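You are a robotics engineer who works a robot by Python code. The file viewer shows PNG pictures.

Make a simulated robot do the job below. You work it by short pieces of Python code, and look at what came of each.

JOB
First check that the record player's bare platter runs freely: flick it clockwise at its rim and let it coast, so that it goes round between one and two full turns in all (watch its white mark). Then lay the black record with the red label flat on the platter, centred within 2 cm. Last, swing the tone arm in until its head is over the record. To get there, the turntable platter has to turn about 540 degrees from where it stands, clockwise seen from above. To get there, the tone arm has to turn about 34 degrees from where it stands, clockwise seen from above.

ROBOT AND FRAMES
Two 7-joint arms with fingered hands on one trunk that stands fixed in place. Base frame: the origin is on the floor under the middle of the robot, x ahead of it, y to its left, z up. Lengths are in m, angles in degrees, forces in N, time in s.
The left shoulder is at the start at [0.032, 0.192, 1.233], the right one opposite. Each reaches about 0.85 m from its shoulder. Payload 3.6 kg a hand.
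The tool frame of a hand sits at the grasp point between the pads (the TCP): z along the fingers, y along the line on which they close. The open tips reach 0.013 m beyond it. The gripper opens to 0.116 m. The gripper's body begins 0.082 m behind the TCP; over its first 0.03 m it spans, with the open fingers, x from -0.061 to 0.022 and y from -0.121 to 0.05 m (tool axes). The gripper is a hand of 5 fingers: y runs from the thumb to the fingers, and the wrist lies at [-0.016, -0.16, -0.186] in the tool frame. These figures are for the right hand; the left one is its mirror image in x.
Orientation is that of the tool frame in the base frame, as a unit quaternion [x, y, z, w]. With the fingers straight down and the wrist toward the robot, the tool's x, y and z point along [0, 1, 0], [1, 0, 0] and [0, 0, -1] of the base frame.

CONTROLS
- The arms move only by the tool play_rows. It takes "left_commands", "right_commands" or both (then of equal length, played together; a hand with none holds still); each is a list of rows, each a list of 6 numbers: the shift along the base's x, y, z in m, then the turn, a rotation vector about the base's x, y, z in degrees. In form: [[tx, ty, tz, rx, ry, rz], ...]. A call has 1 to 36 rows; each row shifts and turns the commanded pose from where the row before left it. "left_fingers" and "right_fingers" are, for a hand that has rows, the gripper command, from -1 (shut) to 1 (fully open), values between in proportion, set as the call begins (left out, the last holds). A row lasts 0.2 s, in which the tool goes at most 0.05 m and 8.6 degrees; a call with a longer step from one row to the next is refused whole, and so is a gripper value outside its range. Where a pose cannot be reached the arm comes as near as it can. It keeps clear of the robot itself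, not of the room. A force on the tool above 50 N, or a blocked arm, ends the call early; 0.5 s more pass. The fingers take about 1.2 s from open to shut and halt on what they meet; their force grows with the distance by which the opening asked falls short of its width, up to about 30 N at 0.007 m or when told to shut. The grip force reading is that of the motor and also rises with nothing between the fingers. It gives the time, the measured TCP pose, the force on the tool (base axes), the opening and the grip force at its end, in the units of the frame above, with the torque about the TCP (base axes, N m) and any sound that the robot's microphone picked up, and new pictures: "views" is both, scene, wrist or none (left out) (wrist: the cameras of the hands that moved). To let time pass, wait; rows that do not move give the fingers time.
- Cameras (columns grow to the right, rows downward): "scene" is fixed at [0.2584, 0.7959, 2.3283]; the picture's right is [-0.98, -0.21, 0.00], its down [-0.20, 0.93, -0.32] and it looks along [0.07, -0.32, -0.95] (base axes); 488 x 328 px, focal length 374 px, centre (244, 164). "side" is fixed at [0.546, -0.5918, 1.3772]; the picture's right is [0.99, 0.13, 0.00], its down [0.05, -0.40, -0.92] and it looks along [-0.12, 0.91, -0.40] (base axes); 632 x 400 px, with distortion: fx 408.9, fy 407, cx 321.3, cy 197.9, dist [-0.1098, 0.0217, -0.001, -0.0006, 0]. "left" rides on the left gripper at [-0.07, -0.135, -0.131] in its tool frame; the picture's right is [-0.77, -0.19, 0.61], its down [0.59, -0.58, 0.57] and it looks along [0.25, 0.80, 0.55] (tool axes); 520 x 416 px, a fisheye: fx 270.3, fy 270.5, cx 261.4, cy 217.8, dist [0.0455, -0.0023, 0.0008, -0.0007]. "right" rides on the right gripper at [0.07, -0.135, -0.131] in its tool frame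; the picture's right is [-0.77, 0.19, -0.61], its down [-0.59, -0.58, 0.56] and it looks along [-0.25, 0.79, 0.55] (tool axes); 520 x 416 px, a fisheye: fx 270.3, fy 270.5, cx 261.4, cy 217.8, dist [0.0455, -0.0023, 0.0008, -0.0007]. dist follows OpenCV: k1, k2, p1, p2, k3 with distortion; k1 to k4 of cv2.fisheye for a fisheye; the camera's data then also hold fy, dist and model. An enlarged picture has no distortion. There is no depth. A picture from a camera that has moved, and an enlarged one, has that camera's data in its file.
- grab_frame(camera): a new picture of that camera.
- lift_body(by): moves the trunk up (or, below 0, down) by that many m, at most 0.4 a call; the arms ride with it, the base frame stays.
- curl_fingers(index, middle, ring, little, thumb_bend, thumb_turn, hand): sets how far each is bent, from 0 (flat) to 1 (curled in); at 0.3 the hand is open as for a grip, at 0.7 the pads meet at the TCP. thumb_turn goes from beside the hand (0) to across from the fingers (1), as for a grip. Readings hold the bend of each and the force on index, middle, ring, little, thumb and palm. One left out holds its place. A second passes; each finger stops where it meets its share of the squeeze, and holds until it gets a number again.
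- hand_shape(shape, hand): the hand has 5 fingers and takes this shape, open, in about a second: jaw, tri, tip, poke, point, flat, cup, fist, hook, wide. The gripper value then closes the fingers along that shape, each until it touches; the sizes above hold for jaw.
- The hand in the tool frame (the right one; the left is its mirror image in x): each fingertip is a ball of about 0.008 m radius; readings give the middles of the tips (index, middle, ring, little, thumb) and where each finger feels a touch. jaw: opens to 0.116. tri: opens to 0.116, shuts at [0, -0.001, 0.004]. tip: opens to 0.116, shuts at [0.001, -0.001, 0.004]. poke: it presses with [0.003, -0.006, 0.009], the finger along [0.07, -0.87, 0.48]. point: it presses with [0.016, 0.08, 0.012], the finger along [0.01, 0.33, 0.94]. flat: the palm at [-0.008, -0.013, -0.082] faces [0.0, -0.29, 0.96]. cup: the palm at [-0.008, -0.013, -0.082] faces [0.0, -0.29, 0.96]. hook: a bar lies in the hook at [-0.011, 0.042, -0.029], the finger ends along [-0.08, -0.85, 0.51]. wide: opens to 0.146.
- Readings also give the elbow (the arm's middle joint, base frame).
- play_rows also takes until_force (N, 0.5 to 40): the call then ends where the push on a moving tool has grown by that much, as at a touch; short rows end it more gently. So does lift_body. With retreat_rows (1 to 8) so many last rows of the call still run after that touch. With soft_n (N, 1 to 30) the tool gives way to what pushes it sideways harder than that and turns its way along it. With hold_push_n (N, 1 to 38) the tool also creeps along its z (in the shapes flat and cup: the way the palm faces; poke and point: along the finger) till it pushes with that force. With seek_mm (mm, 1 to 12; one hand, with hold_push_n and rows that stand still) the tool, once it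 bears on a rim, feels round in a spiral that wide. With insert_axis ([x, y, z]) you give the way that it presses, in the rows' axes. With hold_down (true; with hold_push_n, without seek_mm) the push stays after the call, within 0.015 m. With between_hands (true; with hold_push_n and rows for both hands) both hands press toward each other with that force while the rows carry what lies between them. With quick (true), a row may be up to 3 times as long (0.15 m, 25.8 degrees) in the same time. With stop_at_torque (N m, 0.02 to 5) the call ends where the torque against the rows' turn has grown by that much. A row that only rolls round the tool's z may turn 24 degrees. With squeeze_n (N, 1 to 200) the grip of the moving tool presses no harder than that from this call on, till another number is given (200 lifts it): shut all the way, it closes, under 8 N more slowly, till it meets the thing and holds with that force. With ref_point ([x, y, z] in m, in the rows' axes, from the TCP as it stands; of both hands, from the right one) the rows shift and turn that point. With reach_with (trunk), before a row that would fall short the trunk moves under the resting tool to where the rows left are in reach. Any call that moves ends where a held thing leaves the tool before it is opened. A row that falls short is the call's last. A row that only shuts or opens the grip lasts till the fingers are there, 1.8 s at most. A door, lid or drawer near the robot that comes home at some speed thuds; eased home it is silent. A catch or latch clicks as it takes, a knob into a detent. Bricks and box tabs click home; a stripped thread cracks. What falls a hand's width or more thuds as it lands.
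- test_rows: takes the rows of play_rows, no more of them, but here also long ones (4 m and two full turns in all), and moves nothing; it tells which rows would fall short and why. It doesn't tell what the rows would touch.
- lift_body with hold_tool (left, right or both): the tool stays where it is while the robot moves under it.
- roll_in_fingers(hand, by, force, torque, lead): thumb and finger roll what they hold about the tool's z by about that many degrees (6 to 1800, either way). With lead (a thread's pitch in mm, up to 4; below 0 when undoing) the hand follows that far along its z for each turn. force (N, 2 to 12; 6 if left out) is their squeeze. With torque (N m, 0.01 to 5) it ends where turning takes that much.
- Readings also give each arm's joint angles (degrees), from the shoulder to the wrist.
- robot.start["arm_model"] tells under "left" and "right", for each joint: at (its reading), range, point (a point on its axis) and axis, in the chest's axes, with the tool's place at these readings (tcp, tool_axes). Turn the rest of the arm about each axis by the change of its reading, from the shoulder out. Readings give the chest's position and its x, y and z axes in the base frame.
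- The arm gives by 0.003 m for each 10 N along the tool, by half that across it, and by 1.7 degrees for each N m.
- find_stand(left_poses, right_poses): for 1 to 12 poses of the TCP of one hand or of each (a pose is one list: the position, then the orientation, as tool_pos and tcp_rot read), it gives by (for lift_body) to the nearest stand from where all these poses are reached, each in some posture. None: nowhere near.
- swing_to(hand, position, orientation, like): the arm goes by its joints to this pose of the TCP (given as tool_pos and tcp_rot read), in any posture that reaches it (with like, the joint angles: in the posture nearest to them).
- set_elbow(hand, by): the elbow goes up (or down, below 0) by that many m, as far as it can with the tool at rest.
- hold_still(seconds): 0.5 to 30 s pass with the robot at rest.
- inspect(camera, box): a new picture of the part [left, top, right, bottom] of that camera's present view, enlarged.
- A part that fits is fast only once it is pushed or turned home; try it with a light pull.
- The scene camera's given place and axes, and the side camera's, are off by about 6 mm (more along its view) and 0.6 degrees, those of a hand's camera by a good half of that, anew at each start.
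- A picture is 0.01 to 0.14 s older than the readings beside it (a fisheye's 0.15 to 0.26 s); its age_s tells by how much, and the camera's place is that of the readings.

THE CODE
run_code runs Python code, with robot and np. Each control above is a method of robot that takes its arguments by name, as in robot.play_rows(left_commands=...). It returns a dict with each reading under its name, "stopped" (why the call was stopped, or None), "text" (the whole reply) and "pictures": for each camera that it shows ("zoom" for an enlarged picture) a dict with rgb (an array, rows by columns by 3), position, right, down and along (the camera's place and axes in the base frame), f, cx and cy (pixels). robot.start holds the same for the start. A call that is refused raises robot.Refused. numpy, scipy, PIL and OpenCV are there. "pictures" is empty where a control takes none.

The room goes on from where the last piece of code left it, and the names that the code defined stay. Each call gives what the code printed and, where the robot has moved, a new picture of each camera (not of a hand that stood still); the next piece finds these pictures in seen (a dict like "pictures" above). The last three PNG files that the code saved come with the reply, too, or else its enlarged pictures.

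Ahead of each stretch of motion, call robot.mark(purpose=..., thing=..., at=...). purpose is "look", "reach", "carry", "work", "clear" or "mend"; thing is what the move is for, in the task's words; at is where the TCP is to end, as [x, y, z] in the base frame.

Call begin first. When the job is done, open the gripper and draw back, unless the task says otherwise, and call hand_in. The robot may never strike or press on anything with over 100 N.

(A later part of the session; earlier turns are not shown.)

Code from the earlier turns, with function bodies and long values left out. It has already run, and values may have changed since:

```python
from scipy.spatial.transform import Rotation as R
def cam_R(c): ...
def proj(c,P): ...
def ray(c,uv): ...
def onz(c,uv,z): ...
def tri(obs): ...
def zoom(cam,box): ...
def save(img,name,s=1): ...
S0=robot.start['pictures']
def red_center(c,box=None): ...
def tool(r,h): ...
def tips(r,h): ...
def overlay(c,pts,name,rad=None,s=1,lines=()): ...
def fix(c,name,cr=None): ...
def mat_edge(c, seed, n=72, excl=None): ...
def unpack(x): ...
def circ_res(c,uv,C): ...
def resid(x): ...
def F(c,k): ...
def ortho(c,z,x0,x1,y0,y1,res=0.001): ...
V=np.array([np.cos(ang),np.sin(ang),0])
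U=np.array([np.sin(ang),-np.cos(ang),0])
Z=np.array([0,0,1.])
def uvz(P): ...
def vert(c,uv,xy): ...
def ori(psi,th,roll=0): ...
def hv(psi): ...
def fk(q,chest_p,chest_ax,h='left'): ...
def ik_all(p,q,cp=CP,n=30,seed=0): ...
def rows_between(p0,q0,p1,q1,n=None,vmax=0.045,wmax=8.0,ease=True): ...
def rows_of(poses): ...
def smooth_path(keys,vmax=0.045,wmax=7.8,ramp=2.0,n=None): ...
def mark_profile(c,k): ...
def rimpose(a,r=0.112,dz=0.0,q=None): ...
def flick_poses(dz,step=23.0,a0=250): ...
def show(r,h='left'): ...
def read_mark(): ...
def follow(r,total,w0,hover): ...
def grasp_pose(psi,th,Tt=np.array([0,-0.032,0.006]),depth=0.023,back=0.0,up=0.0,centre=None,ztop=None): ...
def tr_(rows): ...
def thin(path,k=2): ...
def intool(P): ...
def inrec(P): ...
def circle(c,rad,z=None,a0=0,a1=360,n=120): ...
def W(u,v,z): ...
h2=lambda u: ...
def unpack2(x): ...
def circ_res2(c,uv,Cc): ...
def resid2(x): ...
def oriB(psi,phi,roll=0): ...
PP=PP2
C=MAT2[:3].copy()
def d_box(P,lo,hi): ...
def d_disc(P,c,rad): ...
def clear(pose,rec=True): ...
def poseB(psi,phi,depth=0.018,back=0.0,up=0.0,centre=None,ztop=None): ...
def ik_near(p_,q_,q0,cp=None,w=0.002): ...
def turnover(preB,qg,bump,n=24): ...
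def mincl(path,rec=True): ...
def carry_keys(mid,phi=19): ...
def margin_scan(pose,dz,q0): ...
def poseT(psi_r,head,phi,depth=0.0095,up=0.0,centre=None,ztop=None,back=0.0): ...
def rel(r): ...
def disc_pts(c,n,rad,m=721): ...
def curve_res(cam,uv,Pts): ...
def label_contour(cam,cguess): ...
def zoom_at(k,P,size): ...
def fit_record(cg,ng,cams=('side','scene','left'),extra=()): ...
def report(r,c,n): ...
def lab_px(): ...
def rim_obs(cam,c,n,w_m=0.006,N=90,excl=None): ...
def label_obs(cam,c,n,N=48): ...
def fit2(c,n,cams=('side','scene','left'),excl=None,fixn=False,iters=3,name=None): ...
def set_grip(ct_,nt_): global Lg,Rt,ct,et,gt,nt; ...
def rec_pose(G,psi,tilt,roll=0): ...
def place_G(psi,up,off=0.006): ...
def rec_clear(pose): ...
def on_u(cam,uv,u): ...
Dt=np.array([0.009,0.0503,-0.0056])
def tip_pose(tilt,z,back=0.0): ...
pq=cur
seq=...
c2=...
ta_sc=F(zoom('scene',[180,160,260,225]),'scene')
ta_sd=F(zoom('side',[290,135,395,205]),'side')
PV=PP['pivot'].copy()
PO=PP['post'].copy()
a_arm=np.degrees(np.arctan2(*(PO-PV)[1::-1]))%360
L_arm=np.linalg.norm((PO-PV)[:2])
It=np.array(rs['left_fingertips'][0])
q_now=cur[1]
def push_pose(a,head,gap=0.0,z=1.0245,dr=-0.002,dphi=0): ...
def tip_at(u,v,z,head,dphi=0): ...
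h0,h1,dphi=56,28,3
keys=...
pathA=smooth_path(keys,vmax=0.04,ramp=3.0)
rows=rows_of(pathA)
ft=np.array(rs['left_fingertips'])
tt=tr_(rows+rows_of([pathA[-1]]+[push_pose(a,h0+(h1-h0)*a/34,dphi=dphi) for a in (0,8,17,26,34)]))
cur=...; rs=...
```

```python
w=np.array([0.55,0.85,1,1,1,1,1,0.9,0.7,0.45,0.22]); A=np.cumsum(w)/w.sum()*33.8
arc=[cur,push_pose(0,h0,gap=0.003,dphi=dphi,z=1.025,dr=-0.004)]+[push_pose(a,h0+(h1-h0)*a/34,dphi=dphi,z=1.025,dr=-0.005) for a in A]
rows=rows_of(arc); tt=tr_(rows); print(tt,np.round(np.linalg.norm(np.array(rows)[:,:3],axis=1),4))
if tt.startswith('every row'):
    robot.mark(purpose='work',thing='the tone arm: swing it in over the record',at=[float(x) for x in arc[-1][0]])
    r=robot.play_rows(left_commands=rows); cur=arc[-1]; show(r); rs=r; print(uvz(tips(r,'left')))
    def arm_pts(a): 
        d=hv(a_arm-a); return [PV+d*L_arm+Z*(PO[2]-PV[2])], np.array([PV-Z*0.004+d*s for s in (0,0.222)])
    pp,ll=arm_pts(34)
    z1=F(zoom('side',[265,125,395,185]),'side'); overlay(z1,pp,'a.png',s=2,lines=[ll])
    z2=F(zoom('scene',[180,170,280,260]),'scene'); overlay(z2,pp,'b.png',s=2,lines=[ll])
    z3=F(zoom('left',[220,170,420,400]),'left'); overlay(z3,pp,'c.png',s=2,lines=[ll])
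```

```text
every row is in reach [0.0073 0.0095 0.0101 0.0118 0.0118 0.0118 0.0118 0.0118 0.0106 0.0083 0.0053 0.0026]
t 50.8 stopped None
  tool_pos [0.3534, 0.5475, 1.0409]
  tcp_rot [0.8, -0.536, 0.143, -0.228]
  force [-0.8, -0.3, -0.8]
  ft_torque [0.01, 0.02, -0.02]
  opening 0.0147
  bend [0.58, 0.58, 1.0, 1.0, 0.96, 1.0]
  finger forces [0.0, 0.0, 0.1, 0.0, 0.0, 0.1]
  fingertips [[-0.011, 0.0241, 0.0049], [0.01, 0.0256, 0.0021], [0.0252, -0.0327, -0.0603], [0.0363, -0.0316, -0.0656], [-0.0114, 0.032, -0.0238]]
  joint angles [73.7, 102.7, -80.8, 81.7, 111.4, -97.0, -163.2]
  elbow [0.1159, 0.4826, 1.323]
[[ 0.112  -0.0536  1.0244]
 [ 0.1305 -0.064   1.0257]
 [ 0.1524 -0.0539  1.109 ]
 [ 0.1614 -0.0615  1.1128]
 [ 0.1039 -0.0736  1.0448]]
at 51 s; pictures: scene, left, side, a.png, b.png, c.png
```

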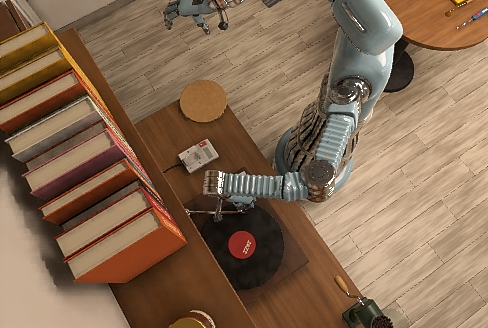

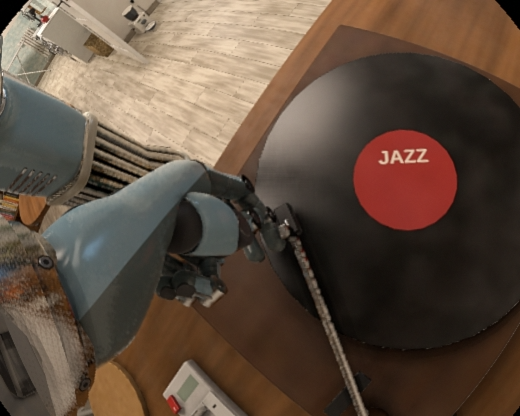

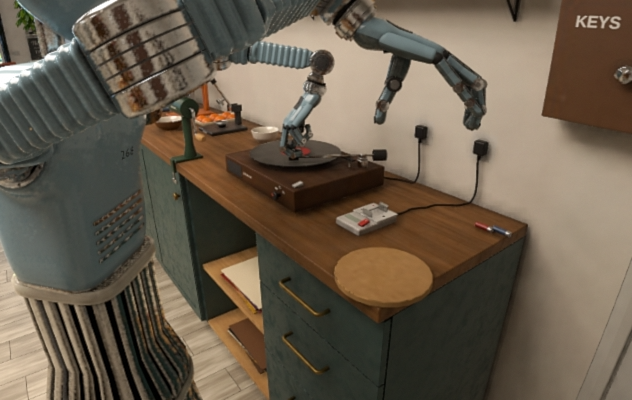

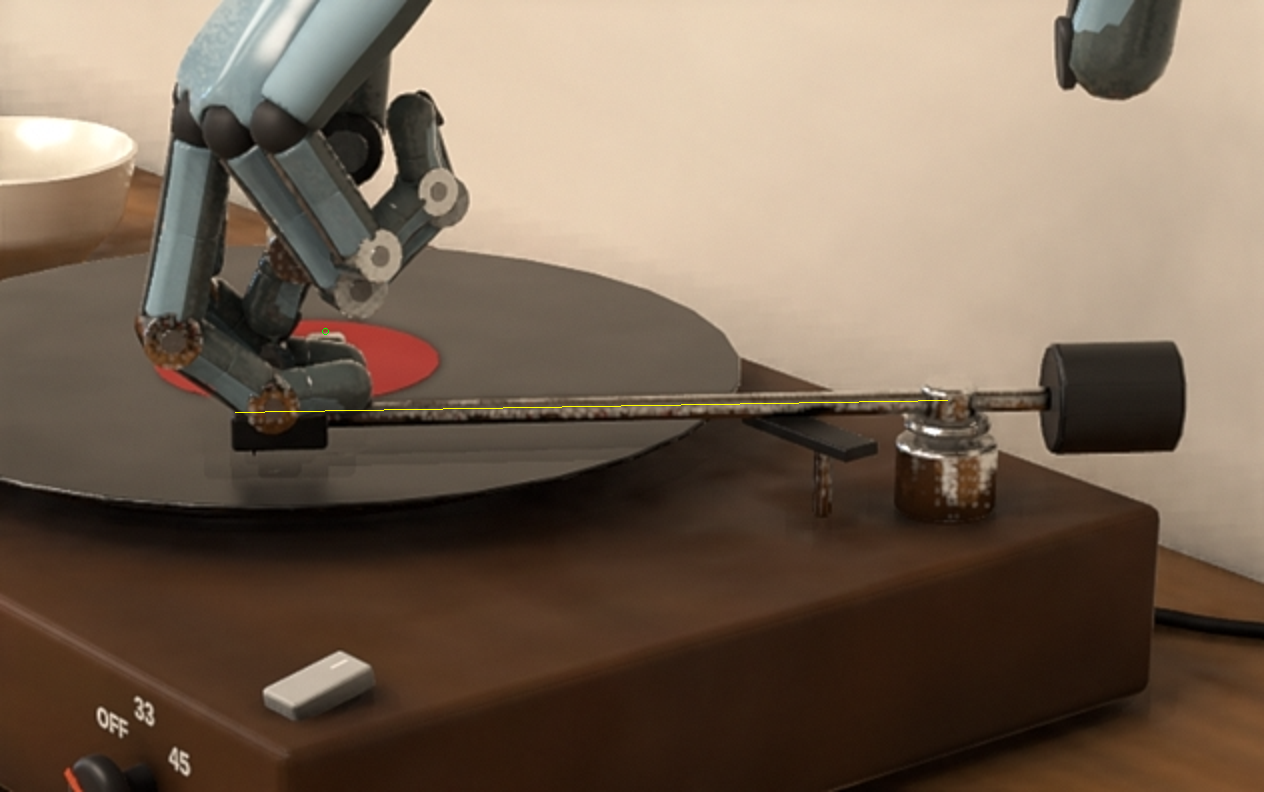

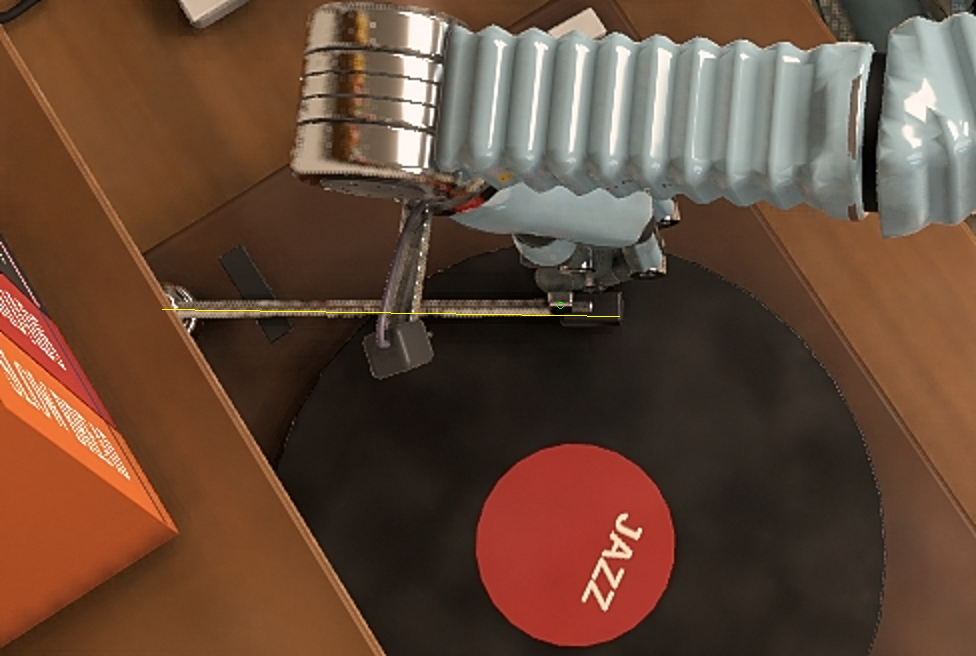

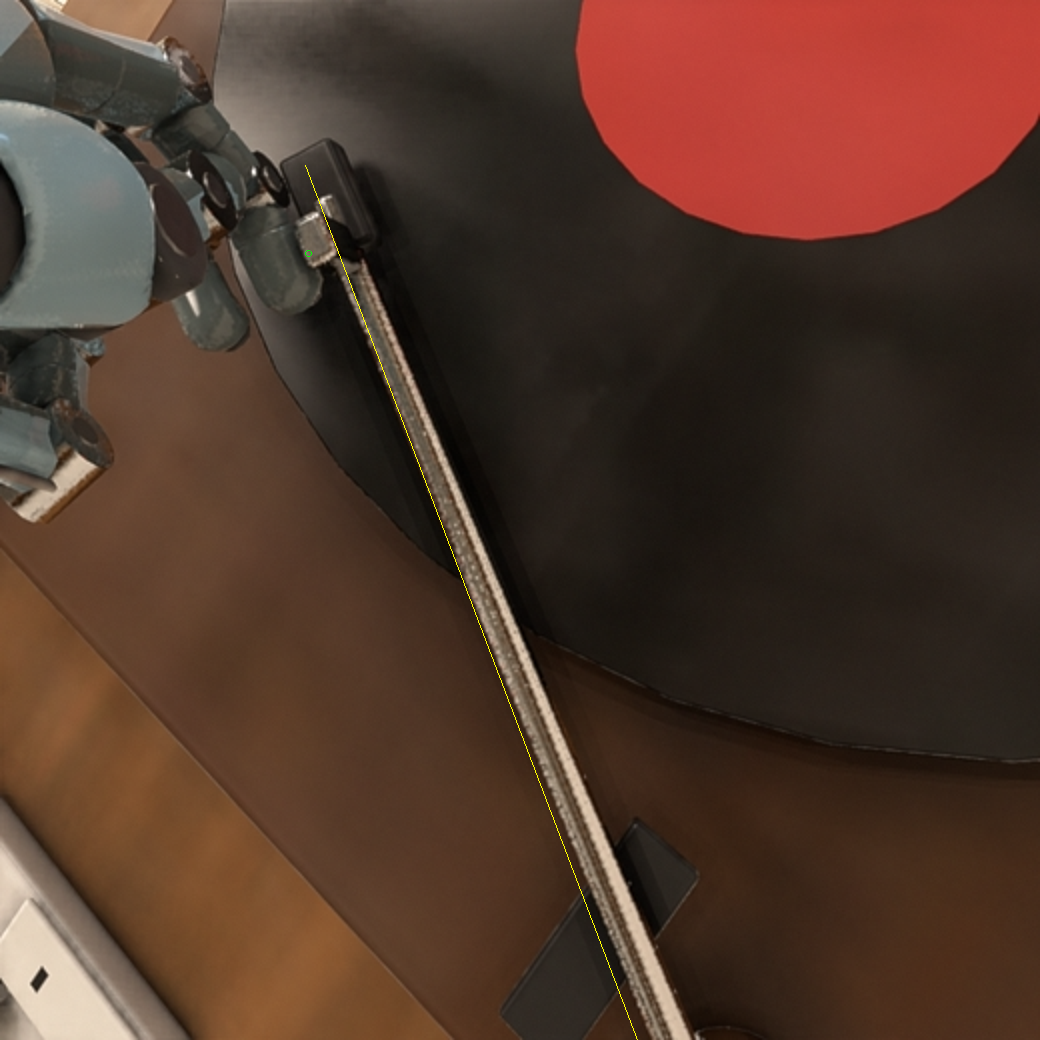

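```python
side=hv(a_arm-34+90); p0,q0=cur
qe=R.from_euler('z',-8,degrees=True)*R.from_rotvec(hv(28-90)*np.radians(18))*q0
keys=[cur,(p0+side*0.012+Z*0.008,q0),(p0+side*0.03-V*0.015+Z*0.055,q0),(np.array([0.33,0.40,1.15]),qe)]
path=smooth_path(keys,vmax=0.04,ramp=2.5); rows=rows_of(path); tt=tr_(rows); print(tt,np.round([x[0] for x in path],3))
k=next(i for i,x in enumerate(path) if x[0][2]>p0[2]+0.03)
if tt.startswith('every row'):
    robot.mark(purpose='clear',thing='the tone arm',at=[float(x) for x in path[-1][0]])
    r=robot.play_rows(left_commands=rows[:k]); r=robot.play_rows(left_commands=rows[k:],left_fingers=1.0); cur=path[-1]; show(r); rs=r
    c3,n3=fit2(c2,Z.copy(),cams=('side','scene')); print('record',uvz(c3),n3,np.linalg.norm((c3-C)[:2]))
    z1=F(zoom('side',[215,120,410,245]),'side'); overlay(z1,pp,'a.png',s=2,lines=[ll])
    z2=F(zoom('scene',[170,160,310,300]),'scene'); overlay(z2,pp+[np.r_[C[:2],0.9905]],'b.png',s=3,lines=[ll])
    a=S0['scene']['rgb']; b=robot.grab_frame(camera='scene')['pictures']['scene']['rgb']; a2=S0['side']['rgb']; b2=robot.grab_frame(camera='side')['pictures']['side']['rgb']
    top=np.hstack([a,b]); bot=np.hstack([a2,b2]); top=np.pad(top,((0,0),(0,bot.shape[1]-top.shape[1]),(0,0))); save(np.vstack([top,bot]),'c.png')
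```

```text
every row is in reach [[0.355 0.546 1.041]
 [0.357 0.535 1.048]
 [0.355 0.522 1.07 ]
 [0.349 0.501 1.101]
 [0.342 0.471 1.124]
 [0.336 0.437 1.141]
 [0.332 0.412 1.148]
 [0.33  0.4   1.15 ]]
t 53.3 stopped None
  tool_pos [0.3286, 0.4007, 1.1514]
  tcp_rot [0.716, -0.56, 0.235, -0.345]
  force [0.1, 0.3, -0.6]
  ft_torque [-0.03, 0.01, 0.02]
  opening 0.1159
  bend [0.3, 0.3, 0.3, 0.33, 0.3, 0.98]
  finger forces [0.0, 0.0, 0.0, 0.1, 0.1, 0.0]
  fingertips [[-0.0085, 0.0656, 0.0044], [0.0082, 0.0654, 0.0037], [0.0277, 0.066, 0.0001], [0.0438, 0.0639, -0.0182], [0.0004, -0.0668, 0.0037]]
  joint angles [90.8, 117.3, -70.0, 124.6, 112.8, -96.7, -135.5]
  elbow [0.0411, 0.4826, 1.352]
median res mm 0.37816122953941134 [('side', 46), ('side', 90), ('scene', 48), ('scene', 52)]
record [[0.0071 0.0008 0.9904]] [-0.0052 -0.0011  1.    ] 0.007181101276841345
at 53 s; pictures: scene, left, side, a.png, b.png, c.png
```

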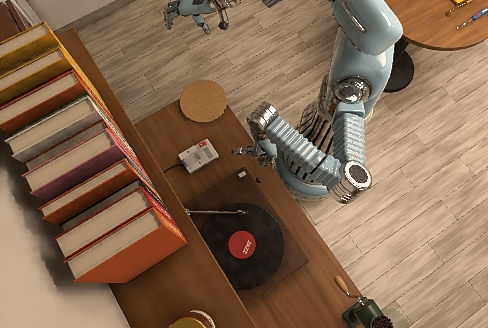

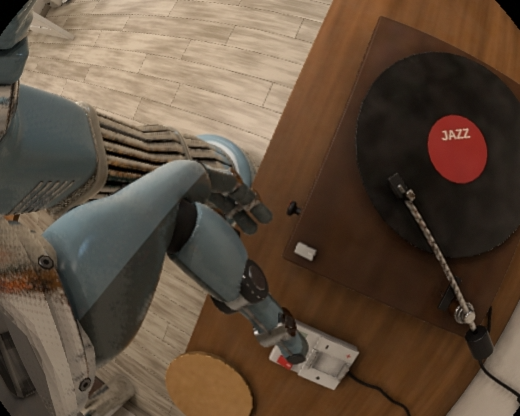

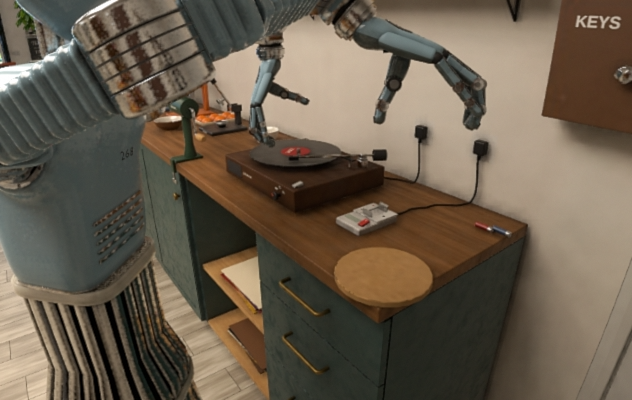

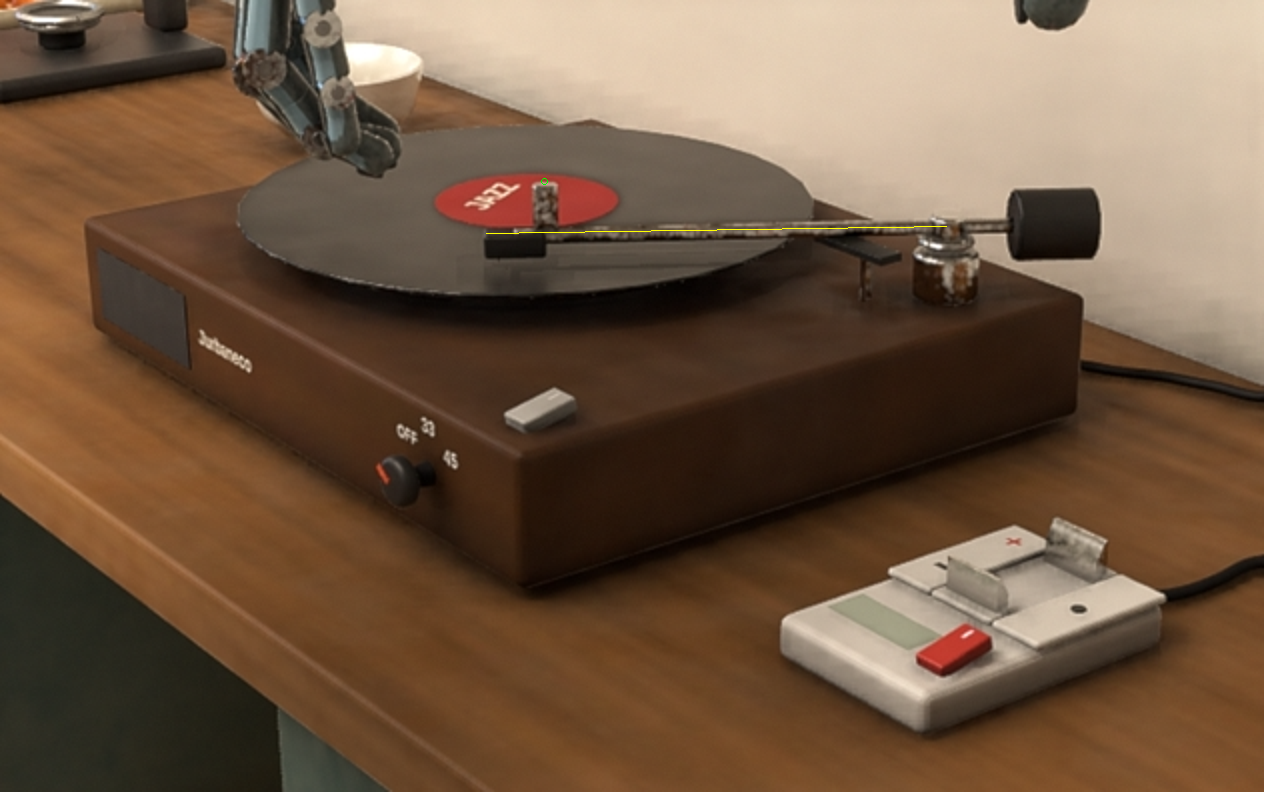

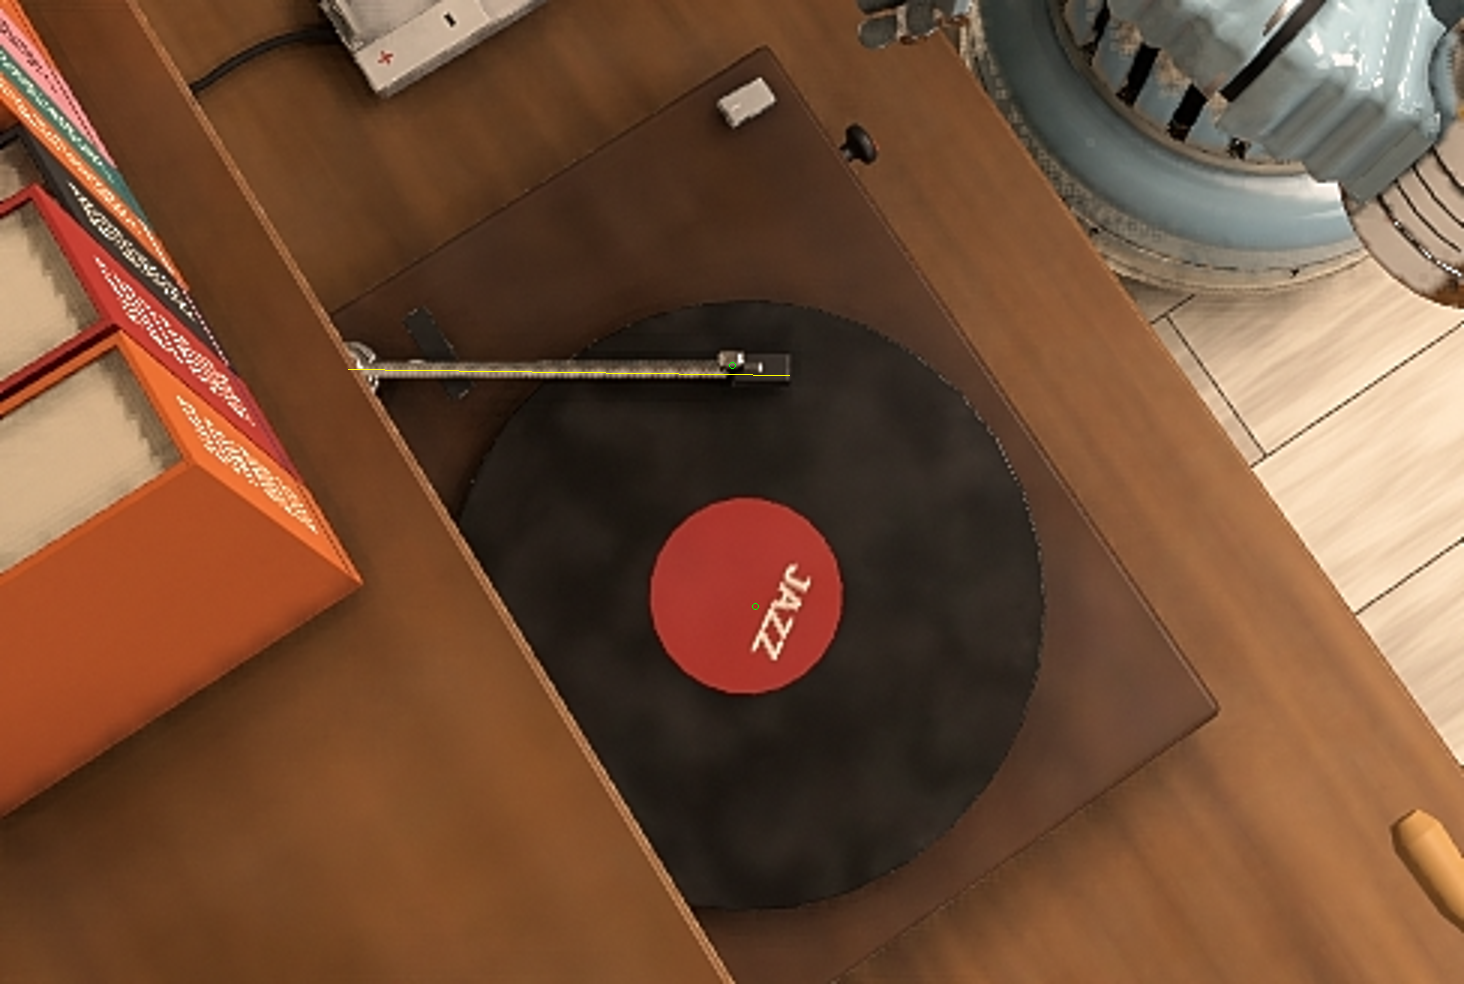

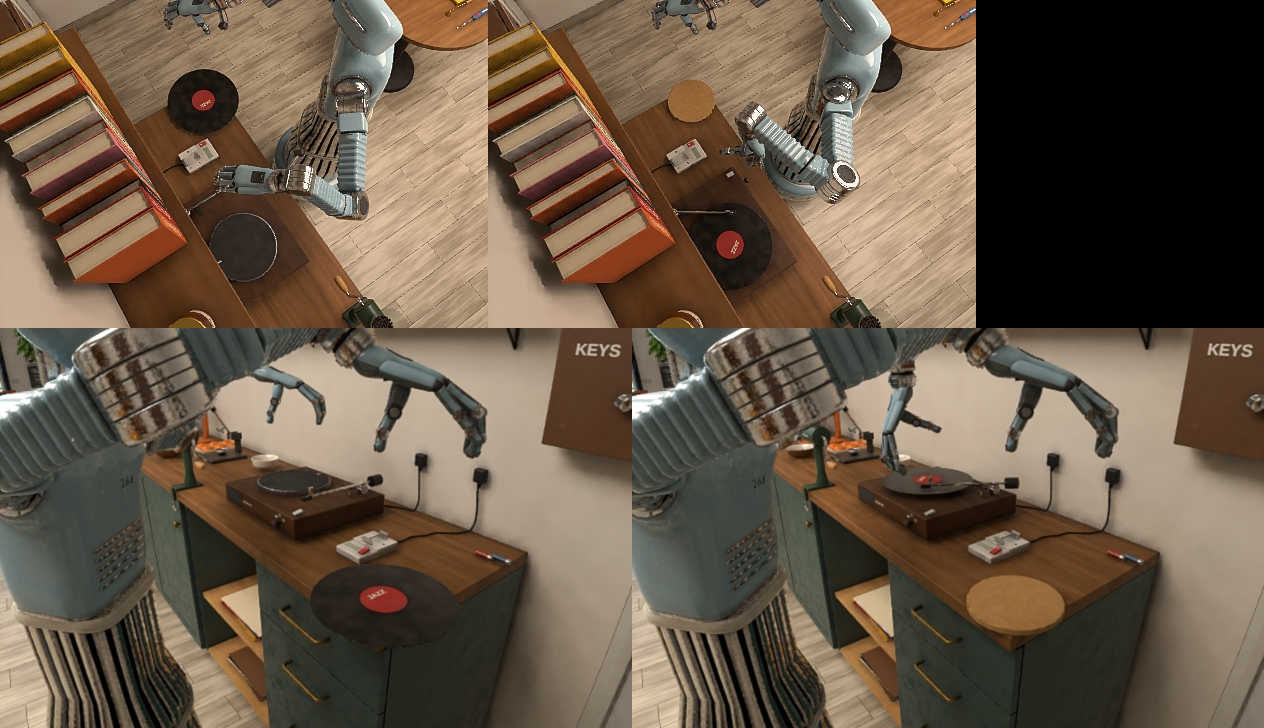

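Request:
hand_in()

```text
Handed in.
```

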